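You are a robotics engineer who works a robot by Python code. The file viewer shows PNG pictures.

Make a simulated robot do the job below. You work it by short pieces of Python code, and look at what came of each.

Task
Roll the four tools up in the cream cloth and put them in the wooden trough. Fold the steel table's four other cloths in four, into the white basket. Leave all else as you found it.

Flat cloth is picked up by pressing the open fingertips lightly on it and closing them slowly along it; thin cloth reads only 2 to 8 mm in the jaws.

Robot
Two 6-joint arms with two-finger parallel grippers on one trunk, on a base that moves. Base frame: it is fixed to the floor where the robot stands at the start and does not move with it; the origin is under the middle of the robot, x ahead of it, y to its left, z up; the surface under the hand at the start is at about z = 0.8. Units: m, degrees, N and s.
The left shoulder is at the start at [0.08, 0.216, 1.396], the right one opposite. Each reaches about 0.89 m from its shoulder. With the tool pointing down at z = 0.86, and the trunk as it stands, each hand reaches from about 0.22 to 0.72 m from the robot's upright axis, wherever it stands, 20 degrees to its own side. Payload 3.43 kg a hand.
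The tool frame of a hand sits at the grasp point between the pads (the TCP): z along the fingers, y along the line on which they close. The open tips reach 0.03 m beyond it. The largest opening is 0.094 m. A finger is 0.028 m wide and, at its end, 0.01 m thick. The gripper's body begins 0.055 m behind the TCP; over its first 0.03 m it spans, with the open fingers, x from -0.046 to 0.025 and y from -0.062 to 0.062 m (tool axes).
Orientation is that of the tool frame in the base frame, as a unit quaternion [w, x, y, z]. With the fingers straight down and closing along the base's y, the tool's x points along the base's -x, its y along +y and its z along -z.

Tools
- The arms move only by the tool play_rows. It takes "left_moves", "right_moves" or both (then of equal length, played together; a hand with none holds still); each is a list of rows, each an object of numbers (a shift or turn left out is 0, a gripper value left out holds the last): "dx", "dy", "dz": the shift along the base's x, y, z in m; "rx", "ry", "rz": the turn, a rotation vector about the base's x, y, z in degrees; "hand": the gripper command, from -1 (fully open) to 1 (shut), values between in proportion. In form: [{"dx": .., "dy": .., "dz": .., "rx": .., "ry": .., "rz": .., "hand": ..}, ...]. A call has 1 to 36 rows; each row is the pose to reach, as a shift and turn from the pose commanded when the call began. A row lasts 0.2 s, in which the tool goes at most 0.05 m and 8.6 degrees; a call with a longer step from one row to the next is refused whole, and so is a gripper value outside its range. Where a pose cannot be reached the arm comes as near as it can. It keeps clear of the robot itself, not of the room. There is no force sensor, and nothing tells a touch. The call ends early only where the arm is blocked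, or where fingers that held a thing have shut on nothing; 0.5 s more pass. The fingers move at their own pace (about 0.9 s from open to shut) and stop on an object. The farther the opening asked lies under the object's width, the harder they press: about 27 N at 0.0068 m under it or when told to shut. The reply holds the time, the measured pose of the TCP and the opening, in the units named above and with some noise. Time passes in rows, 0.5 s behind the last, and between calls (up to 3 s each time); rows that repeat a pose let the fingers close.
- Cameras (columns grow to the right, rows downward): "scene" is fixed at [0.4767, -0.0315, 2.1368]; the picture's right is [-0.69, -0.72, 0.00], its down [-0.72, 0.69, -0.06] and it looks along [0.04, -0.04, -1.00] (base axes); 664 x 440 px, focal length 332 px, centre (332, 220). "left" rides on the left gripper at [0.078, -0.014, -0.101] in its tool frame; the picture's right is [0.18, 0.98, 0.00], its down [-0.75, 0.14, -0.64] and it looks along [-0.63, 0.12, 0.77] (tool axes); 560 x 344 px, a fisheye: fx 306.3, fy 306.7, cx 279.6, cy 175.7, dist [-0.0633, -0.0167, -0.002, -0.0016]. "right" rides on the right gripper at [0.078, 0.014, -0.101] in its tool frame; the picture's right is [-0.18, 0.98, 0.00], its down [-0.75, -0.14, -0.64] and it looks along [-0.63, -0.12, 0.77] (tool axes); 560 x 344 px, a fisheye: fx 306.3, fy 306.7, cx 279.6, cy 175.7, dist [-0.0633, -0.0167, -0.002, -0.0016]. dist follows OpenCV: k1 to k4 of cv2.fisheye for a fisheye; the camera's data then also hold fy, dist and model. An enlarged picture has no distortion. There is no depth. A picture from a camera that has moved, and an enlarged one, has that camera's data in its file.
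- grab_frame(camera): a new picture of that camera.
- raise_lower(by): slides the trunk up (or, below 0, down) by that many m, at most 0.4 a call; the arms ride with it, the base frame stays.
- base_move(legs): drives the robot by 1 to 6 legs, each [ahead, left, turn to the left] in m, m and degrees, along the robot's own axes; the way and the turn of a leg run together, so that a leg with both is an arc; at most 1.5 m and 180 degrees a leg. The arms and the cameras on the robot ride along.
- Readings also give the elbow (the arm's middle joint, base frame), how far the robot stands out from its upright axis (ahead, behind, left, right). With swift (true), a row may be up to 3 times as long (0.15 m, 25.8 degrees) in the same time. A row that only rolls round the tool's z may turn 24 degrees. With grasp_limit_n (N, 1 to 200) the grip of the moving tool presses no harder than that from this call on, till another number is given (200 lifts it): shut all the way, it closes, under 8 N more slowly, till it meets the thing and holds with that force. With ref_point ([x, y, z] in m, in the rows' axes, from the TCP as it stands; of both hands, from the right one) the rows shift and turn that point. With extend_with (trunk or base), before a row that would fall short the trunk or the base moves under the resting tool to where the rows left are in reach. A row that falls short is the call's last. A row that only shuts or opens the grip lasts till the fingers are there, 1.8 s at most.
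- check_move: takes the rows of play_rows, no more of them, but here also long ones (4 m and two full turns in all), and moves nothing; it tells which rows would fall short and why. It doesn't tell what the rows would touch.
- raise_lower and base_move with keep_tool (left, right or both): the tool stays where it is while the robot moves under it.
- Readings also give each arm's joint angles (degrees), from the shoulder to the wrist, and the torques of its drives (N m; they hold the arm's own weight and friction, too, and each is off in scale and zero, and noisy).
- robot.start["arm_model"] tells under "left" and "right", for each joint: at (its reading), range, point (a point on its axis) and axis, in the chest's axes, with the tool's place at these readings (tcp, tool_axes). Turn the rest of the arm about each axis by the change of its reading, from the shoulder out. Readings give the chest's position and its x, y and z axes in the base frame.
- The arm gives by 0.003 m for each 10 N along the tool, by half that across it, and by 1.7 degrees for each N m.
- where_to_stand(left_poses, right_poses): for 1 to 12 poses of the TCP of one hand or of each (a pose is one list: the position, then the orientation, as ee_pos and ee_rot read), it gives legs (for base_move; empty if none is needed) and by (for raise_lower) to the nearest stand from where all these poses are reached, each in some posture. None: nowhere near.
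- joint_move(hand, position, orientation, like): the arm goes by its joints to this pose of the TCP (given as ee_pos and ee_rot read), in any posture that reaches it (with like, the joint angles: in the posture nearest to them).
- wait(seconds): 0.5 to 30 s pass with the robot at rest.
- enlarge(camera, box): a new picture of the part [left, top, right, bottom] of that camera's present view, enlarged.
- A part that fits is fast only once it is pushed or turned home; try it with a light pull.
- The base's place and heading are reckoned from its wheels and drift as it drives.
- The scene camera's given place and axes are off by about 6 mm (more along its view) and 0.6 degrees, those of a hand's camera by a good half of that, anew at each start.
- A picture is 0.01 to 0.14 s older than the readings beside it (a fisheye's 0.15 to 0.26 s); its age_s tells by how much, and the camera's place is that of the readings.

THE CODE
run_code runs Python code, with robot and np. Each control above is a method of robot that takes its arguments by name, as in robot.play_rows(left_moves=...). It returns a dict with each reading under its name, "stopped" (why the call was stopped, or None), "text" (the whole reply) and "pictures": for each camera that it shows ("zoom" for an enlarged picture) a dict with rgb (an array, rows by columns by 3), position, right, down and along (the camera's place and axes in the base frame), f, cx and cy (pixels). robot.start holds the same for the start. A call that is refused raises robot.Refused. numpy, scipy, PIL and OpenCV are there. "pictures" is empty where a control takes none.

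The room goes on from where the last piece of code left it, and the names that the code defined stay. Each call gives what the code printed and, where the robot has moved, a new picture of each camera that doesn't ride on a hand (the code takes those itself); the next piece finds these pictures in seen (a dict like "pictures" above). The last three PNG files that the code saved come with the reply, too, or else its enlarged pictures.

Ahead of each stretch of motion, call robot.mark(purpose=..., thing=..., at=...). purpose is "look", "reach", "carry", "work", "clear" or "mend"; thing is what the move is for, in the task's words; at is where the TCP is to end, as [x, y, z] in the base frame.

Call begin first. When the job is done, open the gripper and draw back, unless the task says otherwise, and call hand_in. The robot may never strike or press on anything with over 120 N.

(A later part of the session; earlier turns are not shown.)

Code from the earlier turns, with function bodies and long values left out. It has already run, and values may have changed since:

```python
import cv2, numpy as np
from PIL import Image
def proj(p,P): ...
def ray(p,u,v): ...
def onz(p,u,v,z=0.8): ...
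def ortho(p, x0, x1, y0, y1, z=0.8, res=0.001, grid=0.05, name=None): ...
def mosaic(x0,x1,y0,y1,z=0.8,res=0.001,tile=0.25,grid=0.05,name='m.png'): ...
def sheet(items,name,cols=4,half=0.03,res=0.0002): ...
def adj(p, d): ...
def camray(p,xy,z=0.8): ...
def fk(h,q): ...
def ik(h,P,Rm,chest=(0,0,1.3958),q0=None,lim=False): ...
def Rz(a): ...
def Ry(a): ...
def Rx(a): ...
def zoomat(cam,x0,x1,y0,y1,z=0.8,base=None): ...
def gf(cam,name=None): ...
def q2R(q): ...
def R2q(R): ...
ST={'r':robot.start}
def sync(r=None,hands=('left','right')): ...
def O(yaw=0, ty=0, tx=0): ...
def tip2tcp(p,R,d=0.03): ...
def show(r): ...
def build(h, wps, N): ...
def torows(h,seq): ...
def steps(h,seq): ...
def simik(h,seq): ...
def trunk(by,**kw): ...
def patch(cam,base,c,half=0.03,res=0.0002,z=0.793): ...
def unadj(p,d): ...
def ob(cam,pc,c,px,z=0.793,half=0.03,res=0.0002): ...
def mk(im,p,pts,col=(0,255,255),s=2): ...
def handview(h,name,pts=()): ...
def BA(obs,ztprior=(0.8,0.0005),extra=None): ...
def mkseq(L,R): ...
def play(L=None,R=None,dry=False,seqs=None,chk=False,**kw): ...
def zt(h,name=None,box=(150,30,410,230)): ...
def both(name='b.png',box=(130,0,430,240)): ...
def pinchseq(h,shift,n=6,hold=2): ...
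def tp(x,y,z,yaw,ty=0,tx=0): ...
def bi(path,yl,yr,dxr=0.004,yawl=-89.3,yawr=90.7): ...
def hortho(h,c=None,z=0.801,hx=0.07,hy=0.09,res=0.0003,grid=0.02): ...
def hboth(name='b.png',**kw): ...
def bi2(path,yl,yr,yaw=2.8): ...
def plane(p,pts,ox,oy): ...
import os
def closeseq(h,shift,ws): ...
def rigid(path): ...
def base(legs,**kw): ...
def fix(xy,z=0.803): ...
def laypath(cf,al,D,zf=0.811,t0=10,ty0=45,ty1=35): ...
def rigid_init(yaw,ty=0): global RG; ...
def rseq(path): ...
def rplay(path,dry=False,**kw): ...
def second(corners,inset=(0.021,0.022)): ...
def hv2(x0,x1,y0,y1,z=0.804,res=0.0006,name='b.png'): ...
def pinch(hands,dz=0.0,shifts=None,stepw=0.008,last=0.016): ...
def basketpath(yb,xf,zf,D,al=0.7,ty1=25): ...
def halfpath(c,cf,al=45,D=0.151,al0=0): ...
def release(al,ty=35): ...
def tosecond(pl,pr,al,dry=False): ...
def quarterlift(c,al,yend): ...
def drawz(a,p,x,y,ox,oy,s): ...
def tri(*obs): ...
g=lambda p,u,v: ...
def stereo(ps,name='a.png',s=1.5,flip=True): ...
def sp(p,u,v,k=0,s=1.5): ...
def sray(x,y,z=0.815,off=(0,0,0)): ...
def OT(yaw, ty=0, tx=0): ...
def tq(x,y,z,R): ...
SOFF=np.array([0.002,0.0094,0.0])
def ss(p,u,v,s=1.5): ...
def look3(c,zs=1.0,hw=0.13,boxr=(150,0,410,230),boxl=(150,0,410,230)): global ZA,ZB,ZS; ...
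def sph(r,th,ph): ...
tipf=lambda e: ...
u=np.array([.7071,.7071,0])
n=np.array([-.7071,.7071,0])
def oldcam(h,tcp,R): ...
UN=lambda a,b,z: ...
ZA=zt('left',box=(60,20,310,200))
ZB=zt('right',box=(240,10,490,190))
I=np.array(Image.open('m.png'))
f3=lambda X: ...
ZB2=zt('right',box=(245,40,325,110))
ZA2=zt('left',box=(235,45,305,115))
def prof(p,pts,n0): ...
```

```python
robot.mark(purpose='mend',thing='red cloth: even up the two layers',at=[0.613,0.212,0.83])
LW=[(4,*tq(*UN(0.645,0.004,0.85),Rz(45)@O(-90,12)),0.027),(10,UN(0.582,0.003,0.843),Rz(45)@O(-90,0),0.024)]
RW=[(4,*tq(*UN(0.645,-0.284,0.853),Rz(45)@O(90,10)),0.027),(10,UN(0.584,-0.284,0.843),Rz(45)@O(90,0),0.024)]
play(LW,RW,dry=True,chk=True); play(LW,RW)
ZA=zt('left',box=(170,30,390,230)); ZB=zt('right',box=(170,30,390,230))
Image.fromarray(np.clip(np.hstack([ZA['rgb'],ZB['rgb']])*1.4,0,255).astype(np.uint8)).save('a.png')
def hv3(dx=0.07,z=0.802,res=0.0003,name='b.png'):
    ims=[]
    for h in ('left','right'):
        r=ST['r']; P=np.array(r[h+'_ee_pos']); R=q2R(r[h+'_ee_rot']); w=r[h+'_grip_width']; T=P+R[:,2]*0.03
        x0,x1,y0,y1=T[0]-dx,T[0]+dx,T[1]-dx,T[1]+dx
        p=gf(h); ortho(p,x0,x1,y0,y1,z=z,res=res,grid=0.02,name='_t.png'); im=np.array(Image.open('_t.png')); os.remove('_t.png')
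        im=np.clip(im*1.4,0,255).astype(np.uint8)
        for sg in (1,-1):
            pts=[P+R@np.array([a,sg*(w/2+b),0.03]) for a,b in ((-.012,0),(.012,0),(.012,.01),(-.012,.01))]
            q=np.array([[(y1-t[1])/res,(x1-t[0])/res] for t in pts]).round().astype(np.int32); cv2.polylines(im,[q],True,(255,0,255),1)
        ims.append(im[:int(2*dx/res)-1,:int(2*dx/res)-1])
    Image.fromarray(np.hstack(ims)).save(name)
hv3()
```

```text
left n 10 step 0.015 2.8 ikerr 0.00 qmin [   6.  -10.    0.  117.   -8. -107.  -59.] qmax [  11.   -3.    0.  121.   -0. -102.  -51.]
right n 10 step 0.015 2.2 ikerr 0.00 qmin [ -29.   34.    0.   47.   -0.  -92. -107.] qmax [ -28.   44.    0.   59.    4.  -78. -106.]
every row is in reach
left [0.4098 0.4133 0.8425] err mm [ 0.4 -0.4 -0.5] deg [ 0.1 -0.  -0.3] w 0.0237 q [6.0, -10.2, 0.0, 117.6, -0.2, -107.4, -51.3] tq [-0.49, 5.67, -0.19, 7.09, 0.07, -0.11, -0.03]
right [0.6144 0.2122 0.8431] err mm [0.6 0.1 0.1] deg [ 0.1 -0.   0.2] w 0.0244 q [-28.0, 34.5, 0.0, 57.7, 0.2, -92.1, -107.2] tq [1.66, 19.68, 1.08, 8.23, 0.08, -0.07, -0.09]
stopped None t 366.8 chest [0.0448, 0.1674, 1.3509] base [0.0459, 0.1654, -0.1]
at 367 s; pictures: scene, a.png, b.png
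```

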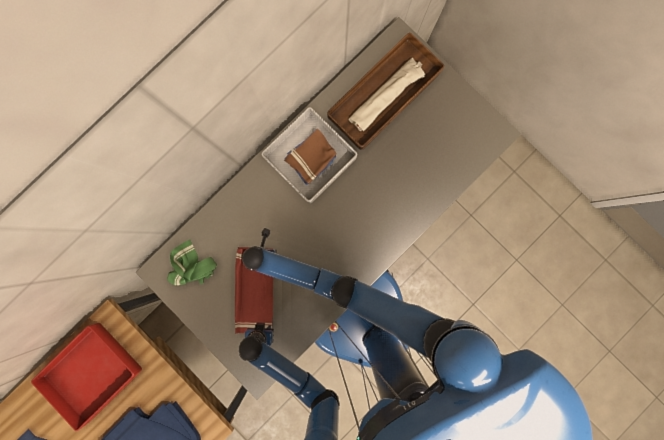

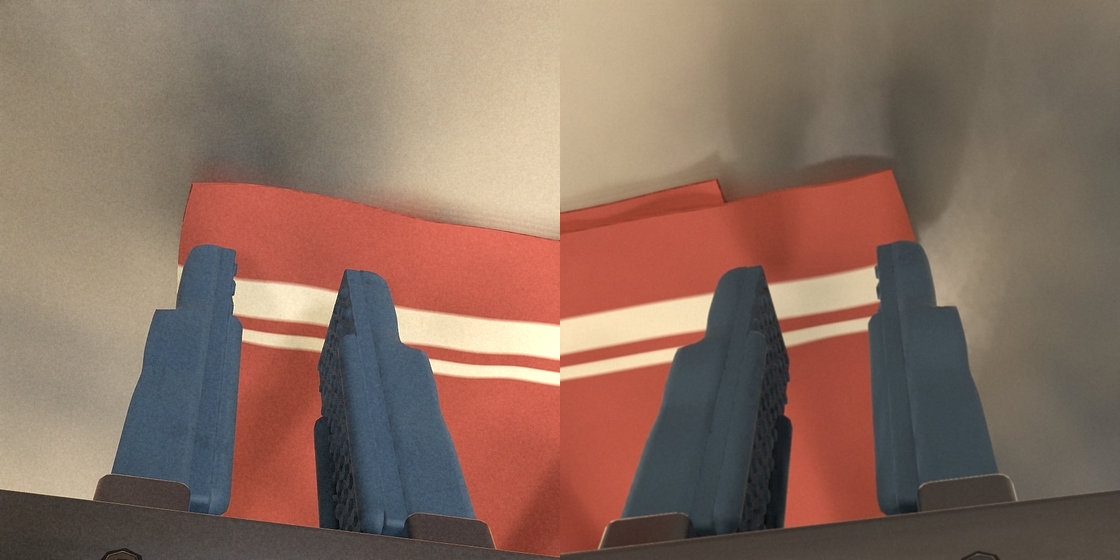

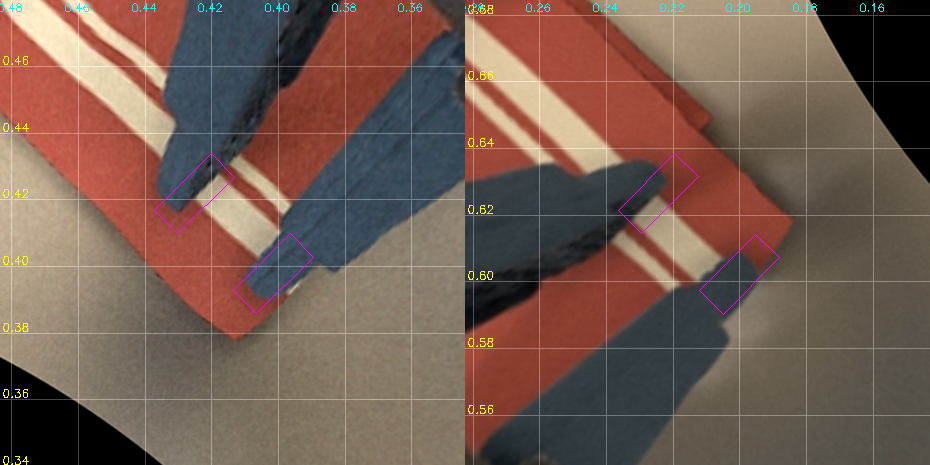

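```python
play([(3,UN(0.579,0.003,0.8298),Rz(45)@O(-90,0),0.024)],[(3,UN(0.584,-0.284,0.8298),Rz(45)@O(90,0),0.024)])
pinch(('left','right'),shifts={'left':u*0.004,'right':u*0.004})
ZA=zt('left',box=(170,30,390,230)); ZB=zt('right',box=(170,30,390,230))
Image.fromarray(np.clip(np.hstack([ZA['rgb'],ZB['rgb']])*1.4,0,255).astype(np.uint8)).save('a.png')
```

```text
left [0.4074 0.4114 0.8322] err mm [ 0.1 -0.1  2.4] deg [ 0.3 -0.2 -0.3] w 0.0238 q [5.7, -10.9, 0.0, 116.3, -0.2, -105.1, -51.0] tq [-1.26, 3.67, -0.14, 5.27, -0.02, -0.19, 0.03]
right [0.6146 0.2122 0.8324] err mm [0.8 0.1 2.6] deg [ 0.4 -0.3  0.2] w 0.0244 q [-28.0, 34.8, 0.0, 55.1, 0.2, -89.6, -107.2] tq [1.37, 16.08, 0.67, 7.3, 0.1, -0.13, -0.14]
stopped None t 367.7 chest [0.0434, 0.167, 1.3511] base [0.0459, 0.1654, -0.1]
left [0.4106 0.4138 0.8322] err mm [ 0.7 -0.3  2.4] deg [ 0.3 -0.4 -0.3] w 0.0 q [6.0, -10.4, 0.0, 115.9, -0.3, -105.1, -51.3] tq [-0.84, 3.69, -0.13, 5.28, 0.2, -0.16, -0.01]
right [0.6176 0.2155 0.8324] err mm [1.2 0.8 2.6] deg [ 0.1 -0.   0.2] w 0.0 q [-28.2, 35.9, 0.0, 53.2, 0.0, -89.0, -107.1] tq [1.32, 16.33, 0.93, 4.85, 0.04, -0.33, -0.05]
stopped None t 369.5 chest [0.0438, 0.1672, 1.3509] base [0.046, 0.1654, -0.1]
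at 370 s; pictures: scene, a.png
```

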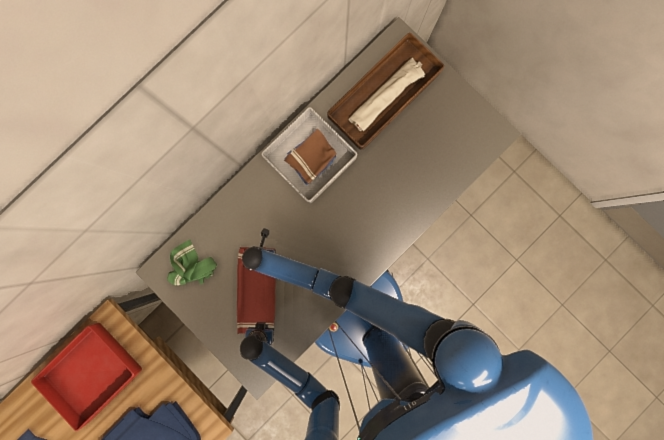

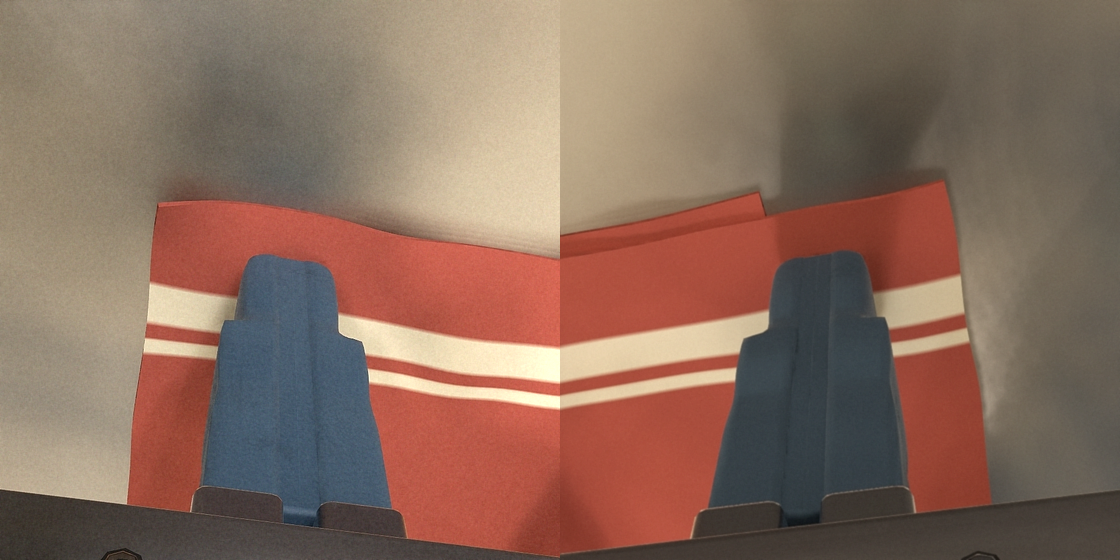

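```python
for nm,p,a,b,z in [('L top corner',ZA,157,203,0.803),('L edge',ZA,132,480,0.802),('R top',ZB,945-560,182,0.802),('R edge',ZB,990-560,480,0.802),('R bottom',ZB,760-560,193,0.802)]:
    print(nm,f3(onz(p,a,b,z)))
ZA2=zt('left',box=(270,90,520,250)); ZB2=zt('right',box=(40,70,290,230))
Image.fromarray(np.clip(np.hstack([ZA2['rgb'],ZB2['rgb']])*1.5,0,255).astype(np.uint8)).save('a.png')
im=mosaic(0.36,0.70,0.15,0.52,z=0.803,res=0.0005,tile=0.18,name='m.png'); I=np.array(Image.open('m.png')); Image.fromarray(np.clip(I*1.9,0,255).astype(np.uint8)).save('m.png')
```

```text
L top corner [0.5539 0.0236 0.803 ]
L edge [ 0.5517 -0.0648  0.802 ]
R top [ 0.5608 -0.3063  0.802 ]
R edge [ 0.5547 -0.2132  0.802 ]
R bottom [ 0.5996 -0.3109  0.802 ]
at 370 s; pictures: a.png, m.png
```

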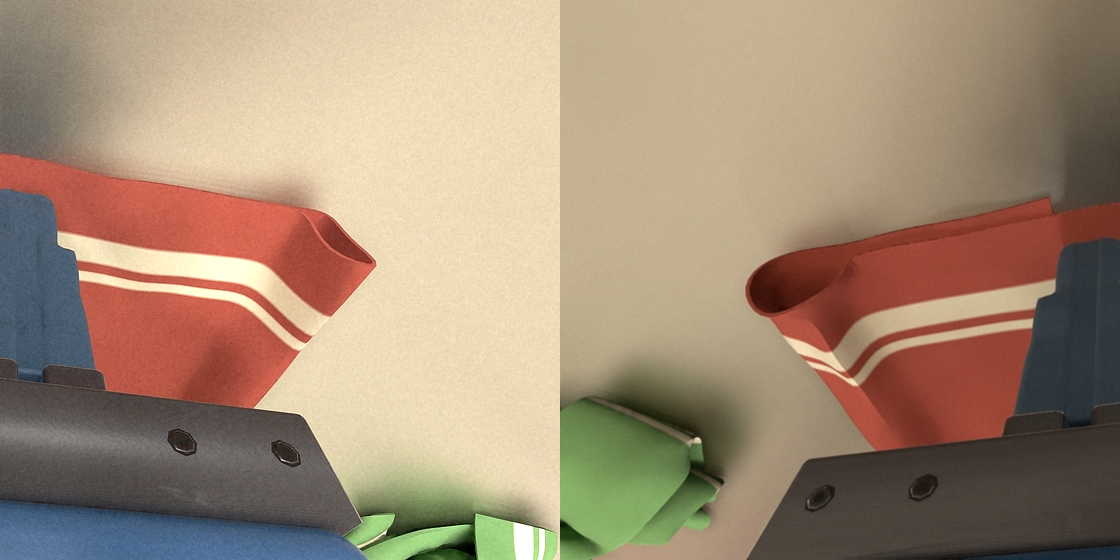

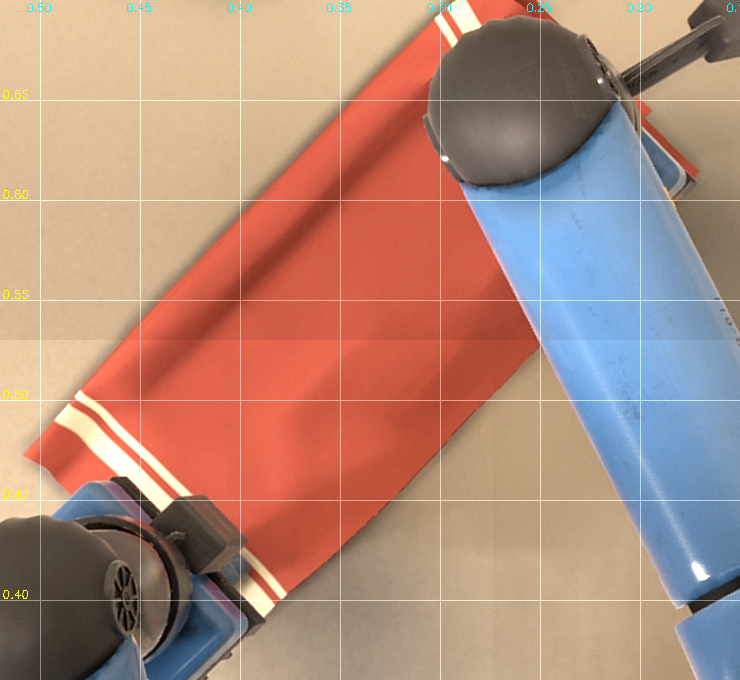

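```python
LW=[(2,UN(0.582,0.002,0.842),Rz(45)@O(-84,0),0.004),(12,UN(0.567,-0.013,0.842),OT(45,0),0.045),(15,UN(0.566,-0.013,0.8298),OT(45,0),0.045)]
RW=[(2,UN(0.587,-0.283,0.842),Rz(45)@O(84,0),0.004),(12,UN(0.572,-0.27,0.842),OT(45,0),0.045),(15,UN(0.571,-0.27,0.8298),OT(45,0),0.045)]
play(LW,RW,dry=True,chk=True); play(LW,RW)
ZA=zt('left',box=(150,30,410,230)); ZB=zt('right',box=(150,30,410,230))
Image.fromarray(np.clip(np.hstack([ZA['rgb'],ZB['rgb']])*1.4,0,255).astype(np.uint8)).save('a.png')
```

```text
left n 22 step 0.006 8.2 ikerr 0.00 qmin [   2.  -11.    0.  116.    0. -107.  -50.] qmax [   6.  -10.    0.  117.    0. -105.   43.]
right n 22 step 0.006 8.2 ikerr 0.00 qmin [ -29.   31.    0.   54.    0.  -94. -106.] qmax [-28.  36.   0.  63.   0. -89. -16.]
every row is in reach
left [0.4099 0.3909 0.8317] err mm [ 0.5 -0.1  1.9] deg [-0.1 -0.1 -0.3] w 0.045 q [1.7, -10.6, 0.0, 116.0, 0.0, -105.3, 43.0] tq [-0.76, 4.8, -0.38, 5.4, 0.06, 0.07, 0.0]
right [0.5955 0.2133 0.8319] err mm [0.8 0.5 2.1] deg [ 0.1 -0.3  0.3] w 0.0445 q [-29.1, 31.2, 0.0, 61.2, 0.0, -92.1, -16.2] tq [1.08, 15.65, 0.42, 6.01, 0.1, 0.06, -0.03]
stopped None t 374.2 chest [0.0438, 0.1671, 1.3511] base [0.0459, 0.1654, -0.1]
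at 374 s; pictures: scene, a.png
```

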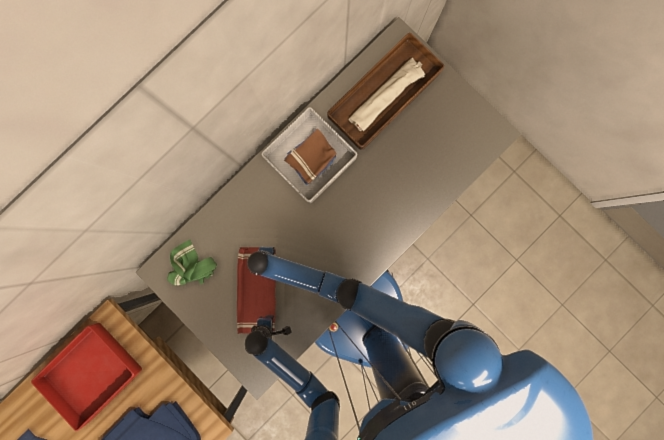

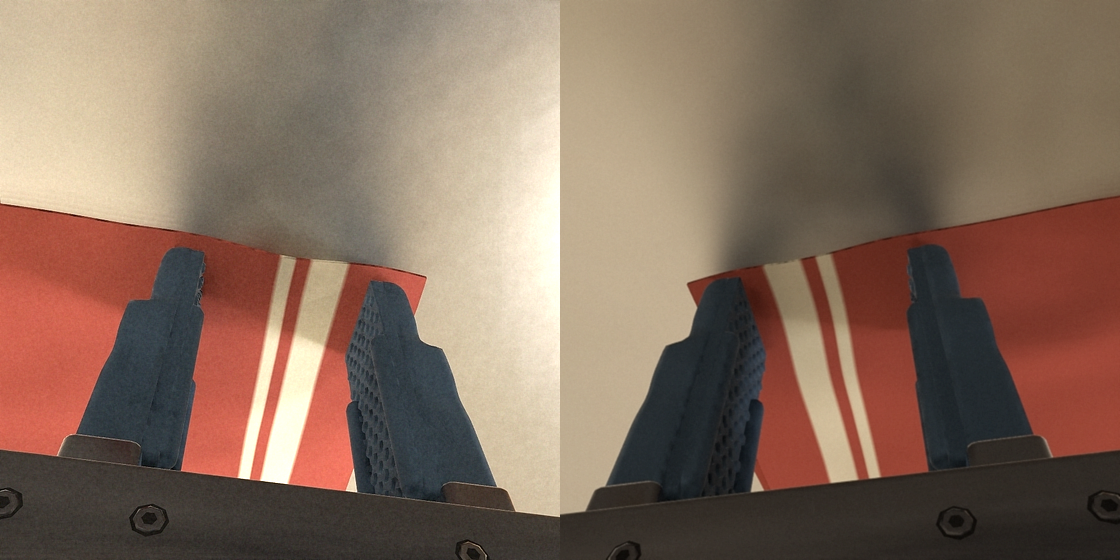

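```python
pinch(('left','right'),shifts={'left':-n*0.021,'right':n*0.021})
ZA=zt('left',box=(150,30,410,230)); ZB=zt('right',box=(150,30,410,230))
Image.fromarray(np.clip(np.hstack([ZA['rgb'],ZB['rgb']])*1.4,0,255).astype(np.uint8)).save('a.png')
im=mosaic(0.36,0.74,0.15,0.54,z=0.803,res=0.0006,tile=0.2,name='m.png'); I=np.array(Image.open('m.png')); Image.fromarray(np.clip(I*1.7,0,255).astype(np.uint8)).save('m.png')
```

```text
left [0.4242 0.3764 0.8317] err mm [ 0.6 -0.4  1.9] deg [ 0.3 -0.   0. ] w 0.0027 q [-1.3, -8.3, 0.0, 113.9, -0.2, -105.6, 46.3] tq [-0.21, 4.07, -0.23, 5.24, -0.06, -0.11, -0.04]
right [0.5812 0.2275 0.8319] err mm [0.7 0.5 2.1] deg [ 0.  -0.1  0. ] w 0.0025 q [-31.2, 30.3, 0.0, 62.8, -0.1, -93.0, -14.0] tq [0.91, 15.55, 0.76, 6.45, 0.08, -0.17, 0.01]
stopped None t 376.0 chest [0.0441, 0.1669, 1.3509] base [0.046, 0.1654, -0.1]
at 376 s; pictures: scene, a.png, m.png
```

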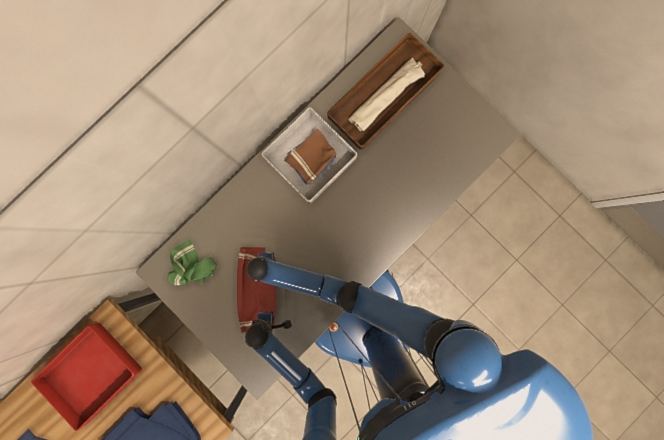

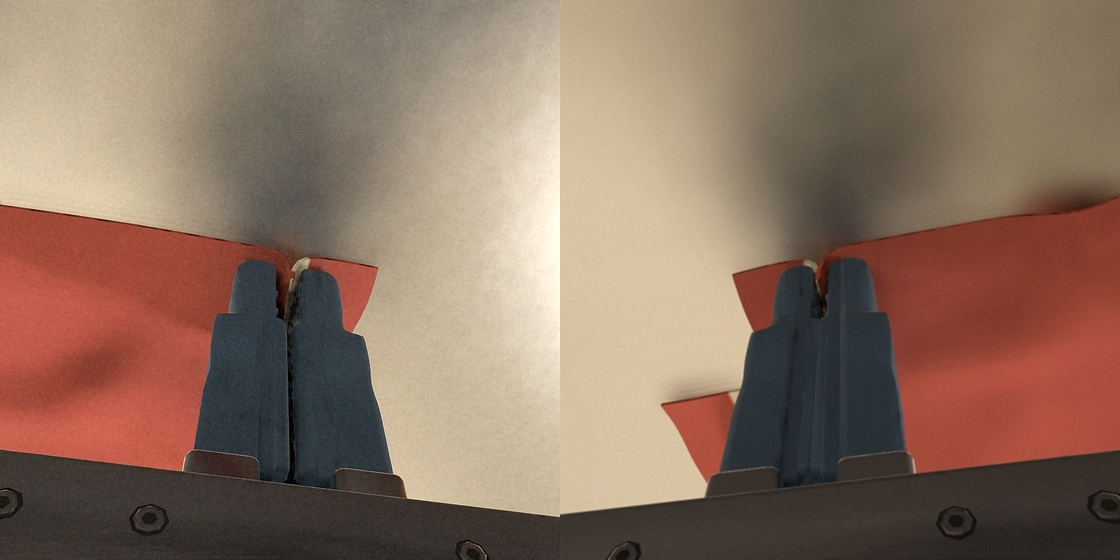

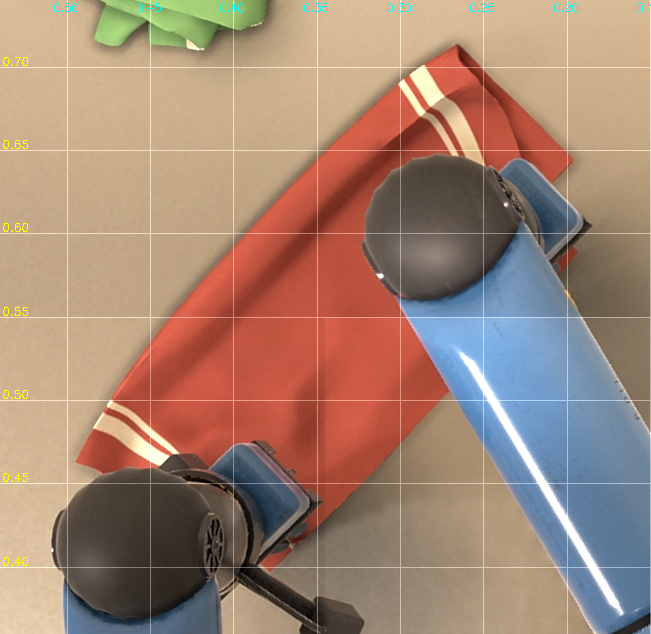

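```python
robot.mark(purpose='work',thing='red cloth: lay the upper edge on the lower edge',at=[0.61,0.255,0.84])
c=rigid_init(45,0); n0=c@n; print(f3(c))
path=[(4,UN(0.578,n0,0.838),45,6,None),(9,UN(0.62,n0,0.872),45,13,None),(14,UN(0.668,n0,0.878),45,14,None)]
rplay(path,dry=True,chk=True); rplay(path)
pa=gf('left'); pb=gf('right'); stereo([pa,pb],'a.png',s=1.5,flip=False)
im=mosaic(0.36,0.76,0.15,0.56,z=0.803,res=0.0006,tile=0.2,name='m.png'); I=np.array(Image.open('m.png')); Image.fromarray(np.clip(I*1.7,0,255).astype(np.uint8)).save('m.png')
```

```text
[ 0.5685 -0.1415  0.7998]
left n 14 step 0.013 2.0 ikerr 0.00 qmin [  -3.   -9.    0.  115.  -10. -108.   37.] qmax [   4.   -1.    0.  124.   -0. -106.   47.]
right n 14 step 0.013 2.0 ikerr 0.00 qmin [-32.  27.   0.  61.   0. -95. -14.] qmax [-31.  39.   0.  76.   3. -86. -13.]
every row is in reach
left [0.4893 0.4426 0.9062] err mm [ 0.4  0.5 -0.3] deg [-0.1  0.3 -0.1] w 0.0027 q [4.3, -0.5, 0.0, 118.7, -9.5, -107.5, 36.9] tq [-1.01, 8.42, -0.23, 7.32, -0.26, 0.28, 0.03]
right [0.6463 0.2924 0.9076] err mm [ 0.6  0.2 -0.1] deg [0.1 0.1 0.3] w 0.0024 q [-32.1, 38.7, 0.0, 60.7, 3.3, -85.8, -13.0] tq [1.19, 19.78, 1.79, 8.61, 0.14, 0.12, -0.11]
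stopped None t 379.3 chest [0.0448, 0.1675, 1.3509] base [0.0459, 0.1654, -0.1]
at 379 s; pictures: scene, a.png, m.png
```

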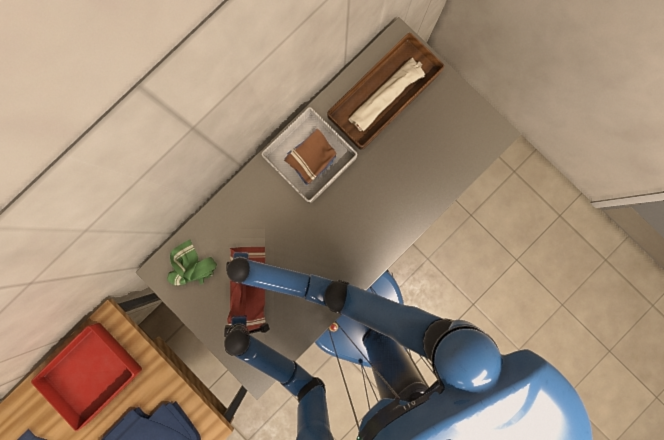

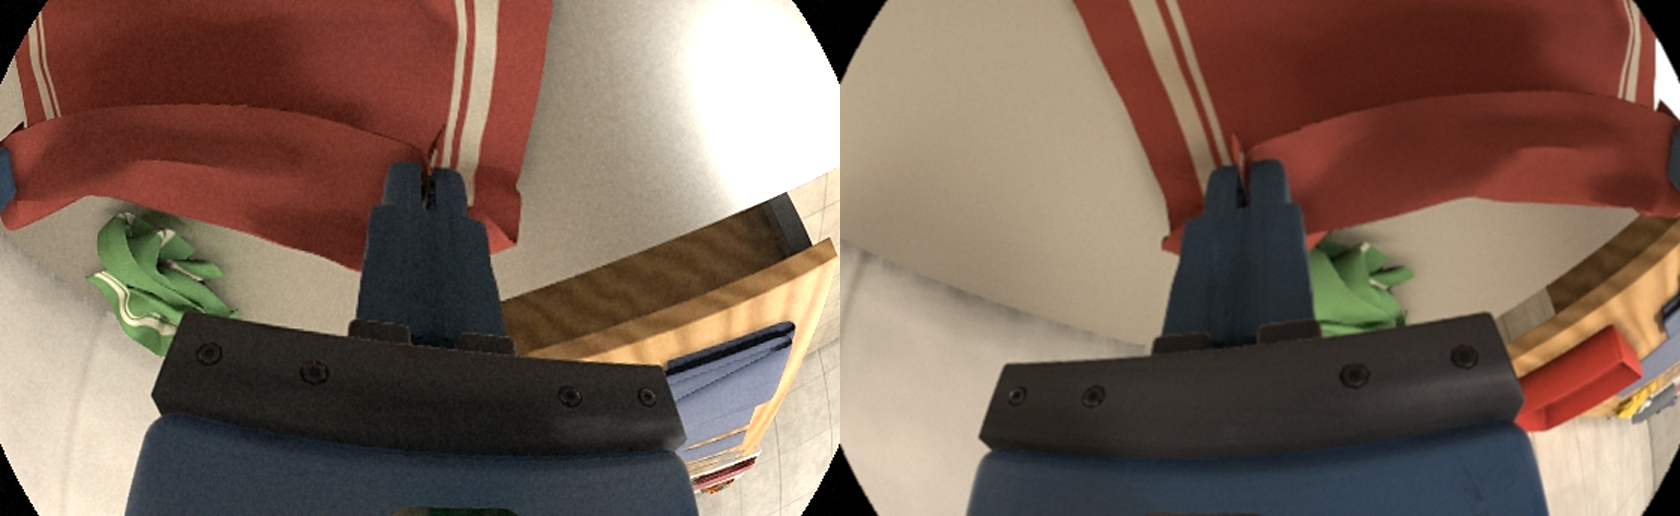

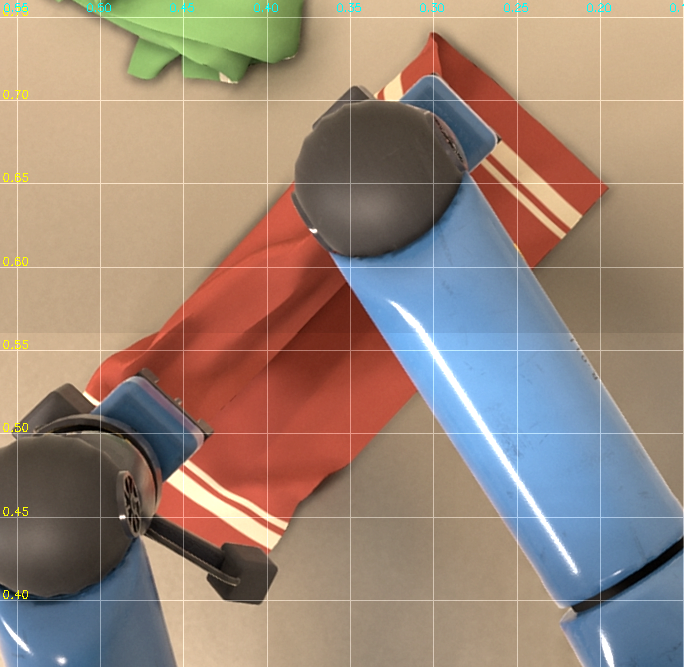

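```python
n1=n0-0.007
path=[(4,UN(0.645,n0-0.003,0.858),45,11,None),(8,UN(0.623,n1,0.824),45,5,None),(11,UN(0.612,n1,0.8045),45,1,None)]
rel=[(12,UN(0.612,n1,0.8045),45,1,0.014,0.012),(14,UN(0.612,n1,0.8045),45,1,0.03,0.027),(16,UN(0.612,n1,0.8045),45,1,0.045,0.042),(17,UN(0.612,n1,0.8055),45,1,0.045,0.042),(21,UN(0.606,n1,0.84),45,6,0.045,0.042)]
rplay(path+rel,dry=True,chk=True); rplay(path+rel)
pa=gf('left'); pb=gf('right'); stereo([pa,pb],'a.png',s=1.5,flip=False)
im=mosaic(0.36,0.76,0.15,0.56,z=0.803,res=0.0006,tile=0.2,name='m.png'); I=np.array(Image.open('m.png')); Image.fromarray(np.clip(I*1.7,0,255).astype(np.uint8)).save('m.png')
```

```text
left n 21 step 0.012 1.7 ikerr 0.00 qmin [   2.   -7.    0.  109.   -9. -108.   37.] qmax [   6.   -1.    0.  120.   -1. -105.   42.]
right n 21 step 0.012 1.7 ikerr 0.00 qmin [-32.  34.   0.  45.   0. -91. -16.] qmax [-29.  41.   0.  63.   3. -85. -13.]
every row is in reach
left [0.4384 0.411  0.8692] err mm [ 0.4 -0.  -0.4] deg [-0.1  0.3 -0.1] w 0.0445 q [2.5, -7.2, 0.0, 119.5, -4.2, -108.1, 41.0] tq [-0.9, 6.38, -0.21, 7.05, -0.2, 0.18, 0.01]
right [0.6248 0.232  0.8694] err mm [ 0.2  0.5 -0.7] deg [ 0.2 -0.1  0.3] w 0.0449 q [-28.6, 33.8, 0.0, 63.5, 1.8, -91.2, -16.5] tq [1.37, 19.78, 1.6, 8.45, 0.15, 0.11, 0.0]
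stopped None t 383.8 chest [0.0449, 0.1676, 1.3509] base [0.0459, 0.1654, -0.1]
at 384 s; pictures: scene, a.png, m.png
```

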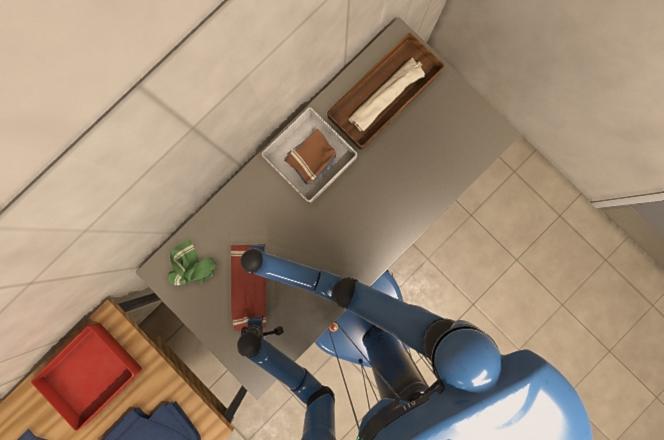

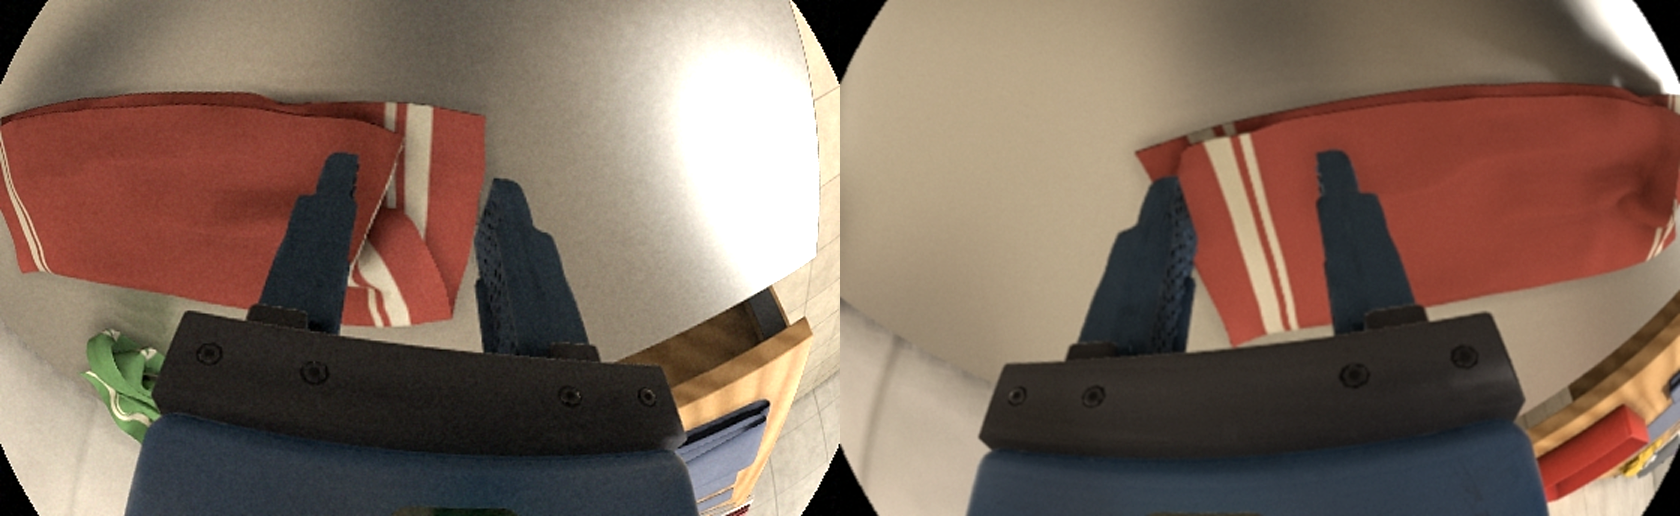

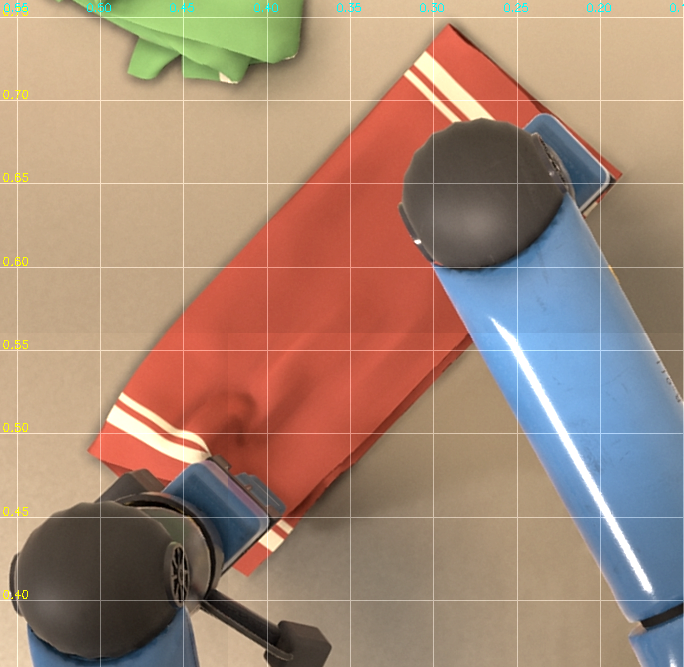

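```python
ZA=zt('left',box=(170,55,340,225)); ZB=zt('right',box=(170,65,340,235))
Image.fromarray(np.clip(np.hstack([ZA['rgb'],ZB['rgb']])*1.6,0,255).astype(np.uint8)).save('a.png')
ZC=zt('right',box=(440,40,560,190)); Image.fromarray(np.clip(ZC['rgb']*1.6,0,255).astype(np.uint8)).save('b.png')
```

```text
at 384 s; pictures: a.png, b.png
```

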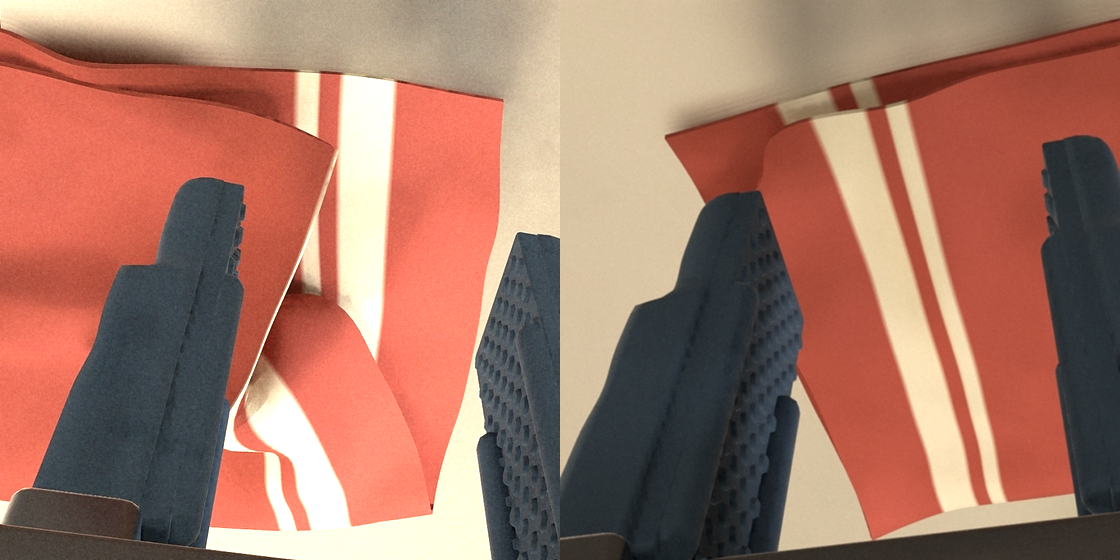

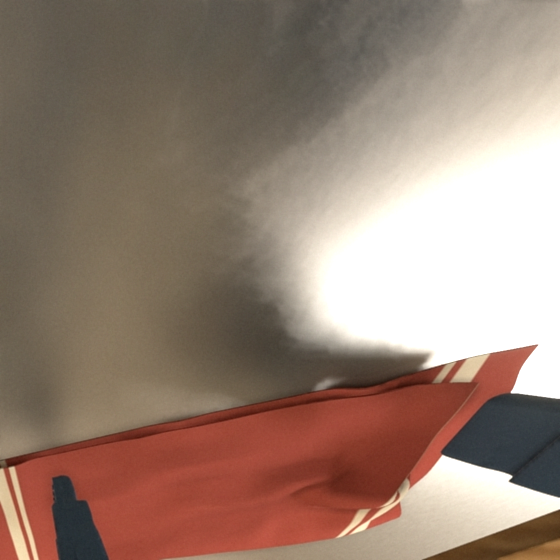

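```python
al=-41.0; v=np.array([np.cos(np.radians(al+90)),np.sin(np.radians(al+90)),0]); wv=np.array([np.cos(np.radians(al)),np.sin(np.radians(al)),0])
pl=UN(0.722,-0.158,0); pr=UN(0.612,-0.1665,0); print(pl,pr,np.linalg.norm(pl-pr))
def lean(h,al,a):  # top of the hand leans outward by a degrees
    return Rz(al)@Rx(-a if h=='left' else a)@O(-90 if h=='left' else 90)
for a in (0,3):
    print(lean('left',al,a)[:,2]@v, lean('right',al,a)[:,2]@v)
    LW=[(8,*tq(*UN(0.66,-0.035,0.845),O(-22,5)),0.045),(16,*tq(*UN(0.715,-0.10,0.84),O(-88,2)),0.048),(22,*tq(pl[0],pl[1],0.826,lean('left',al,a)),0.05)]
    RW=[(8,*tq(*UN(0.606,-0.262,0.84),O(46,5)),0.045),(16,*tq(*UN(0.607,-0.21,0.835),O(48,2)),0.048),(22,*tq(pr[0],pr[1],0.826,lean('right',al,a)),0.05)]
    play(LW,RW,dry=True,chk=True)
```

```text
[0.6222 0.3988 0.    ] [0.5505 0.315  0.    ] 0.11032686226048935
0.0 0.0
left n 31 step 0.010 8.1 ikerr 0.00 qmin [   2.   -7.    0.   78.   -4. -108. -133.] qmax [  10.   24.    0.  120.    1. -102.   40.]
right n 31 step 0.007 0.6 ikerr 0.00 qmin [-40.  34.   0.  58.  -3. -95. -16.] qmax [-29.  35.   0.  64.   2. -91.  -9.]
every row is in reach
-0.052335956242943835 0.052335956242943835
left n 31 step 0.010 8.1 ikerr 0.00 qmin [   3.   -7.    0.   76.   -4. -108. -133.] qmax [  10.   25.    0.  120.    2. -103.   40.]
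right n 31 step 0.007 0.6 ikerr 0.00 qmin [-40.  33.   0.  62.  -3. -95. -16.] qmax [-29.  34.   0.  64.   2. -91.  -9.]
every row is in reach
at 384 s; pictures: scene
```

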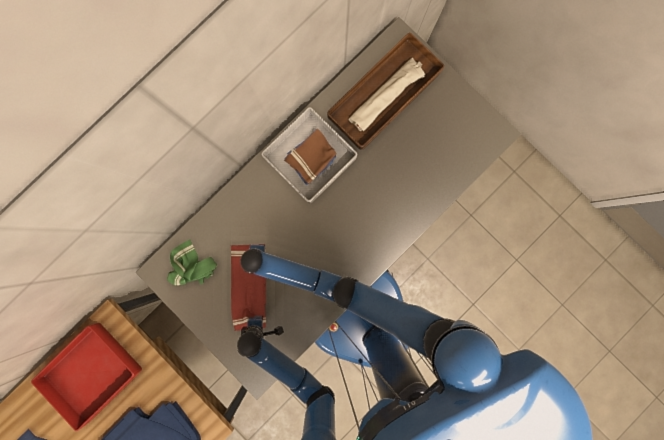

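```python
for a in (0,3):
  for dd in (0.005,0.01,0.02,0.04):
    LW=[(8,*tq(*UN(0.66,-0.035,0.845),O(-22,5)),0.045),(16,*tq(*UN(0.715,-0.10,0.84),O(-88,2)),0.048),(22,*tq(*(pl-v*dd+[0,0,0.826]),lean('left',al,a)),0.05)]
    RW=[(8,*tq(*UN(0.606,-0.262,0.84),O(46,5)),0.045),(16,*tq(*UN(0.607,-0.21,0.835),O(48,2)),0.048),(22,*tq(pr[0],pr[1],0.826,lean('right',al,a)),0.05)]
    s=mkseq(LW,RW); print(a,dd,robot.check_move(**{h+'_moves':torows(h,q) for h,q in s.items()})['text'][:260])
```

```text
0 0.005 every row is in reach
0 0.01 every row is in reach
0 0.02 every row is in reach
0 0.04 left hand would fall short: row 28, 29, 30, 31 (row 28: the arm would meet the other arm; short by 0.007 m and 3.0 degrees; another posture of the arm reaches the last pose; with extend_with the robot looks for a place from which the rows are in reach)
right h
3 0.005 every row is in reach
3 0.01 every row is in reach
3 0.02 every row is in reach
3 0.04 left hand would fall short: row 29 (row 29: the arm would meet the other arm; short by 0.005 m and 2.0 degrees; another posture of the arm reaches the last pose; with extend_with the robot looks for a place from which the rows are in reach)
at 384 s; pictures: scene
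```

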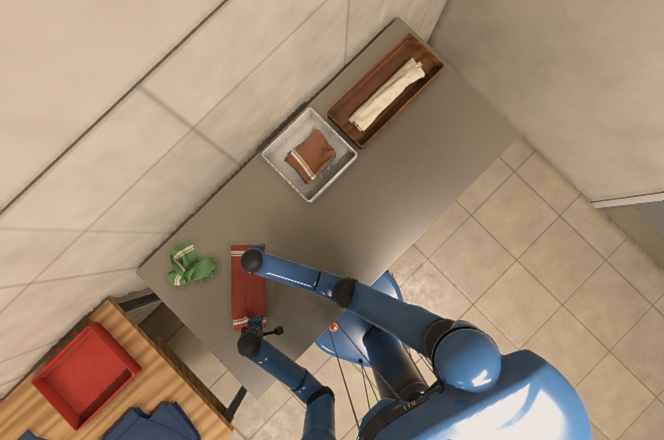

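```python
robot.mark(purpose='reach',thing='middle of the doubled red cloth',at=[float(pr[0]),float(pr[1]),0.831])
a=1.5
LW=[(8,*tq(*UN(0.66,-0.035,0.845),O(-22,5)),0.045),(16,*tq(*UN(0.72,-0.10,0.84),O(-88,2)),0.048),(22,*tq(pl[0],pl[1],0.826,lean('left',al,a)),0.05)]
RW=[(8,*tq(*UN(0.606,-0.262,0.84),O(46,5)),0.045),(16,*tq(*UN(0.607,-0.21,0.835),O(48,2)),0.048),(22,*tq(pr[0],pr[1],0.826,lean('right',al,a)),0.05)]
play(LW,RW)
hv3(dx=0.08,z=0.804,res=0.00035)
im=mosaic(0.36,0.78,0.15,0.56,z=0.803,res=0.0006,tile=0.21,name='m.png'); I=np.array(Image.open('m.png')); Image.fromarray(np.clip(I*1.7,0,255).astype(np.uint8)).save('m.png')
pa=gf('left'); pb=gf('right'); stereo([pa,pb],'a.png',s=1.5,flip=False)
```

```text
left [0.6229 0.3993 0.8554] err mm [ 0.1 -0.1 -0.6] deg [ 0.  -0.2 -0.2] w 0.0505 q [2.4, 24.2, 0.0, 77.0, 1.1, -101.9, -133.3] tq [-0.91, 17.85, 0.04, 7.04, -0.03, 0.06, 0.03]
right [0.5506 0.3149 0.8555] err mm [ 0.6  0.5 -0.5] deg [-0.3 -0.   0. ] w 0.0508 q [-40.5, 34.4, 0.0, 60.0, 0.0, -93.1, -8.6] tq [1.27, 19.23, 0.87, 8.09, 0.13, -0.07, -0.04]
stopped None t 390.1 chest [0.0448, 0.1675, 1.3509] base [0.0459, 0.1654, -0.1]
at 390 s; pictures: scene, b.png, m.png, a.png
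```

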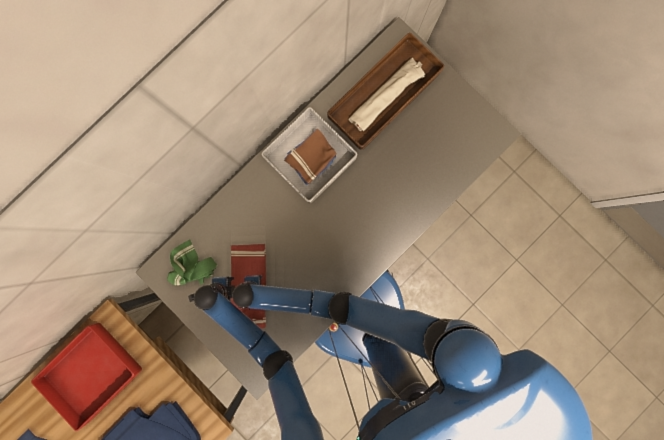

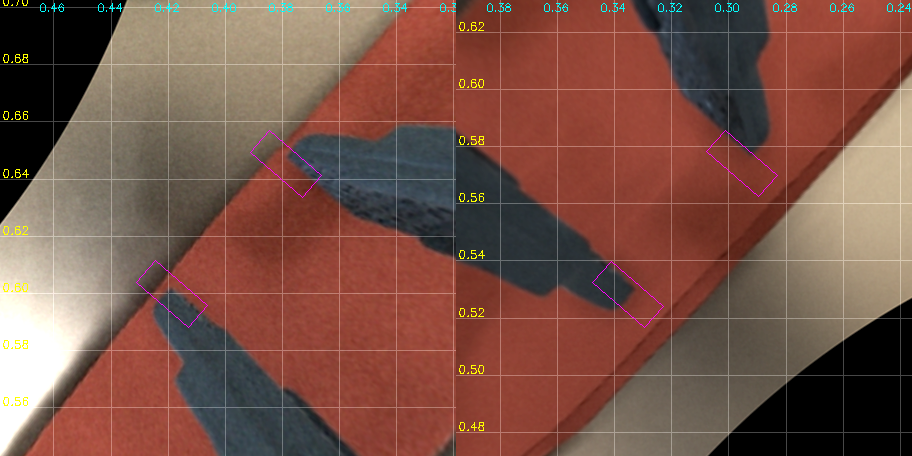

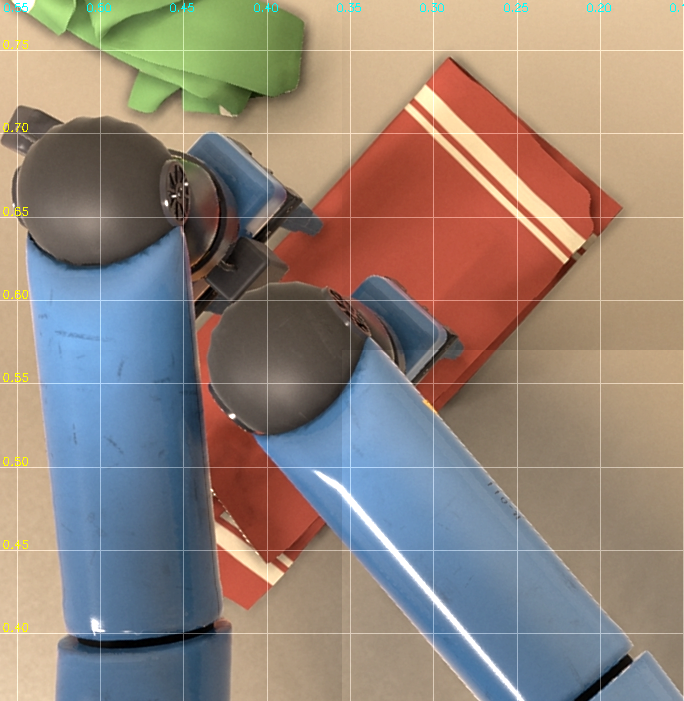

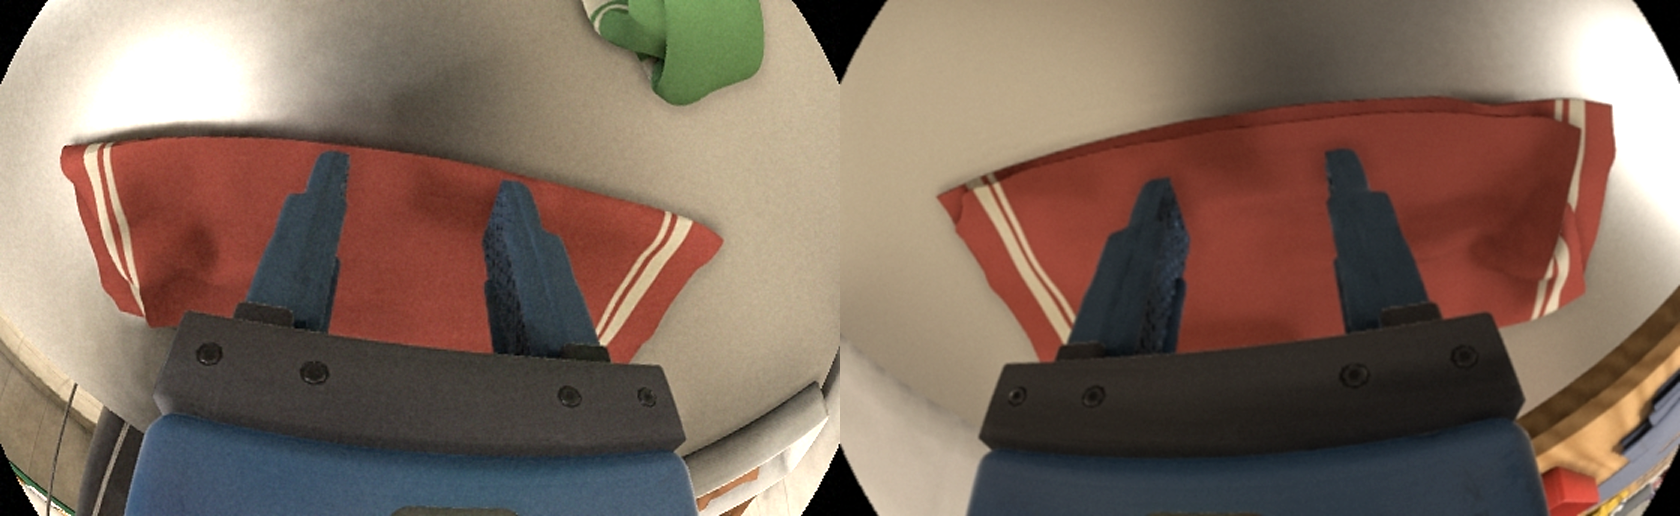

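```python
pl2=pl-v*0.003
play([(4,*tq(pl2[0],pl2[1],0.801,lean('left',al,a)),0.05)],[(4,*tq(pr[0],pr[1],0.801,lean('right',al,a)),0.05)])
pinch(('left','right'))
ZA=zt('left',box=(170,30,390,230)); ZB=zt('right',box=(170,30,390,230))
Image.fromarray(np.clip(np.hstack([ZA['rgb'],ZB['rgb']])*1.4,0,255).astype(np.uint8)).save('a.png')
```

```text
left [0.6206 0.3967 0.8319] err mm [-0.2 -0.4  0.9] deg [ 0.1 -0.3 -0.1] w 0.0496 q [2.0, 23.6, 0.0, 73.5, 1.0, -97.8, -133.0] tq [-0.25, 15.03, -0.31, 6.44, -0.01, -0.05, 0.0]
right [0.5508 0.3151 0.8332] err mm [0.8 0.7 2.2] deg [ 0.2 -0.3  0. ] w 0.0481 q [-40.4, 34.6, 0.0, 55.6, 0.1, -88.4, -8.6] tq [1.2, 17.3, 0.2, 6.33, 0.02, -0.02, -0.02]
stopped None t 391.8 chest [0.044, 0.1672, 1.3509] base [0.0459, 0.1654, -0.1]
left [0.6206 0.3965 0.8332] err mm [-0.2 -0.6  2.2] deg [-0.  -0.4 -0.2] w 0.0084 q [2.1, 23.7, 0.0, 73.7, 1.2, -98.0, -133.1] tq [-0.74, 14.77, -0.37, 5.6, 0.05, 0.19, 0.0]
right [0.5508 0.3153 0.8335] err mm [0.8 0.9 2.5] deg [ 0.2 -0.3  0. ] w 0.0056 q [-40.4, 34.7, 0.0, 55.5, 0.2, -88.4, -8.6] tq [0.95, 17.37, 1.0, 6.65, 0.11, -0.1, -0.1]
stopped None t 400.0 chest [0.0436, 0.1672, 1.3509] base [0.0459, 0.1654, -0.1]
at 400 s; pictures: scene, a.png
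```

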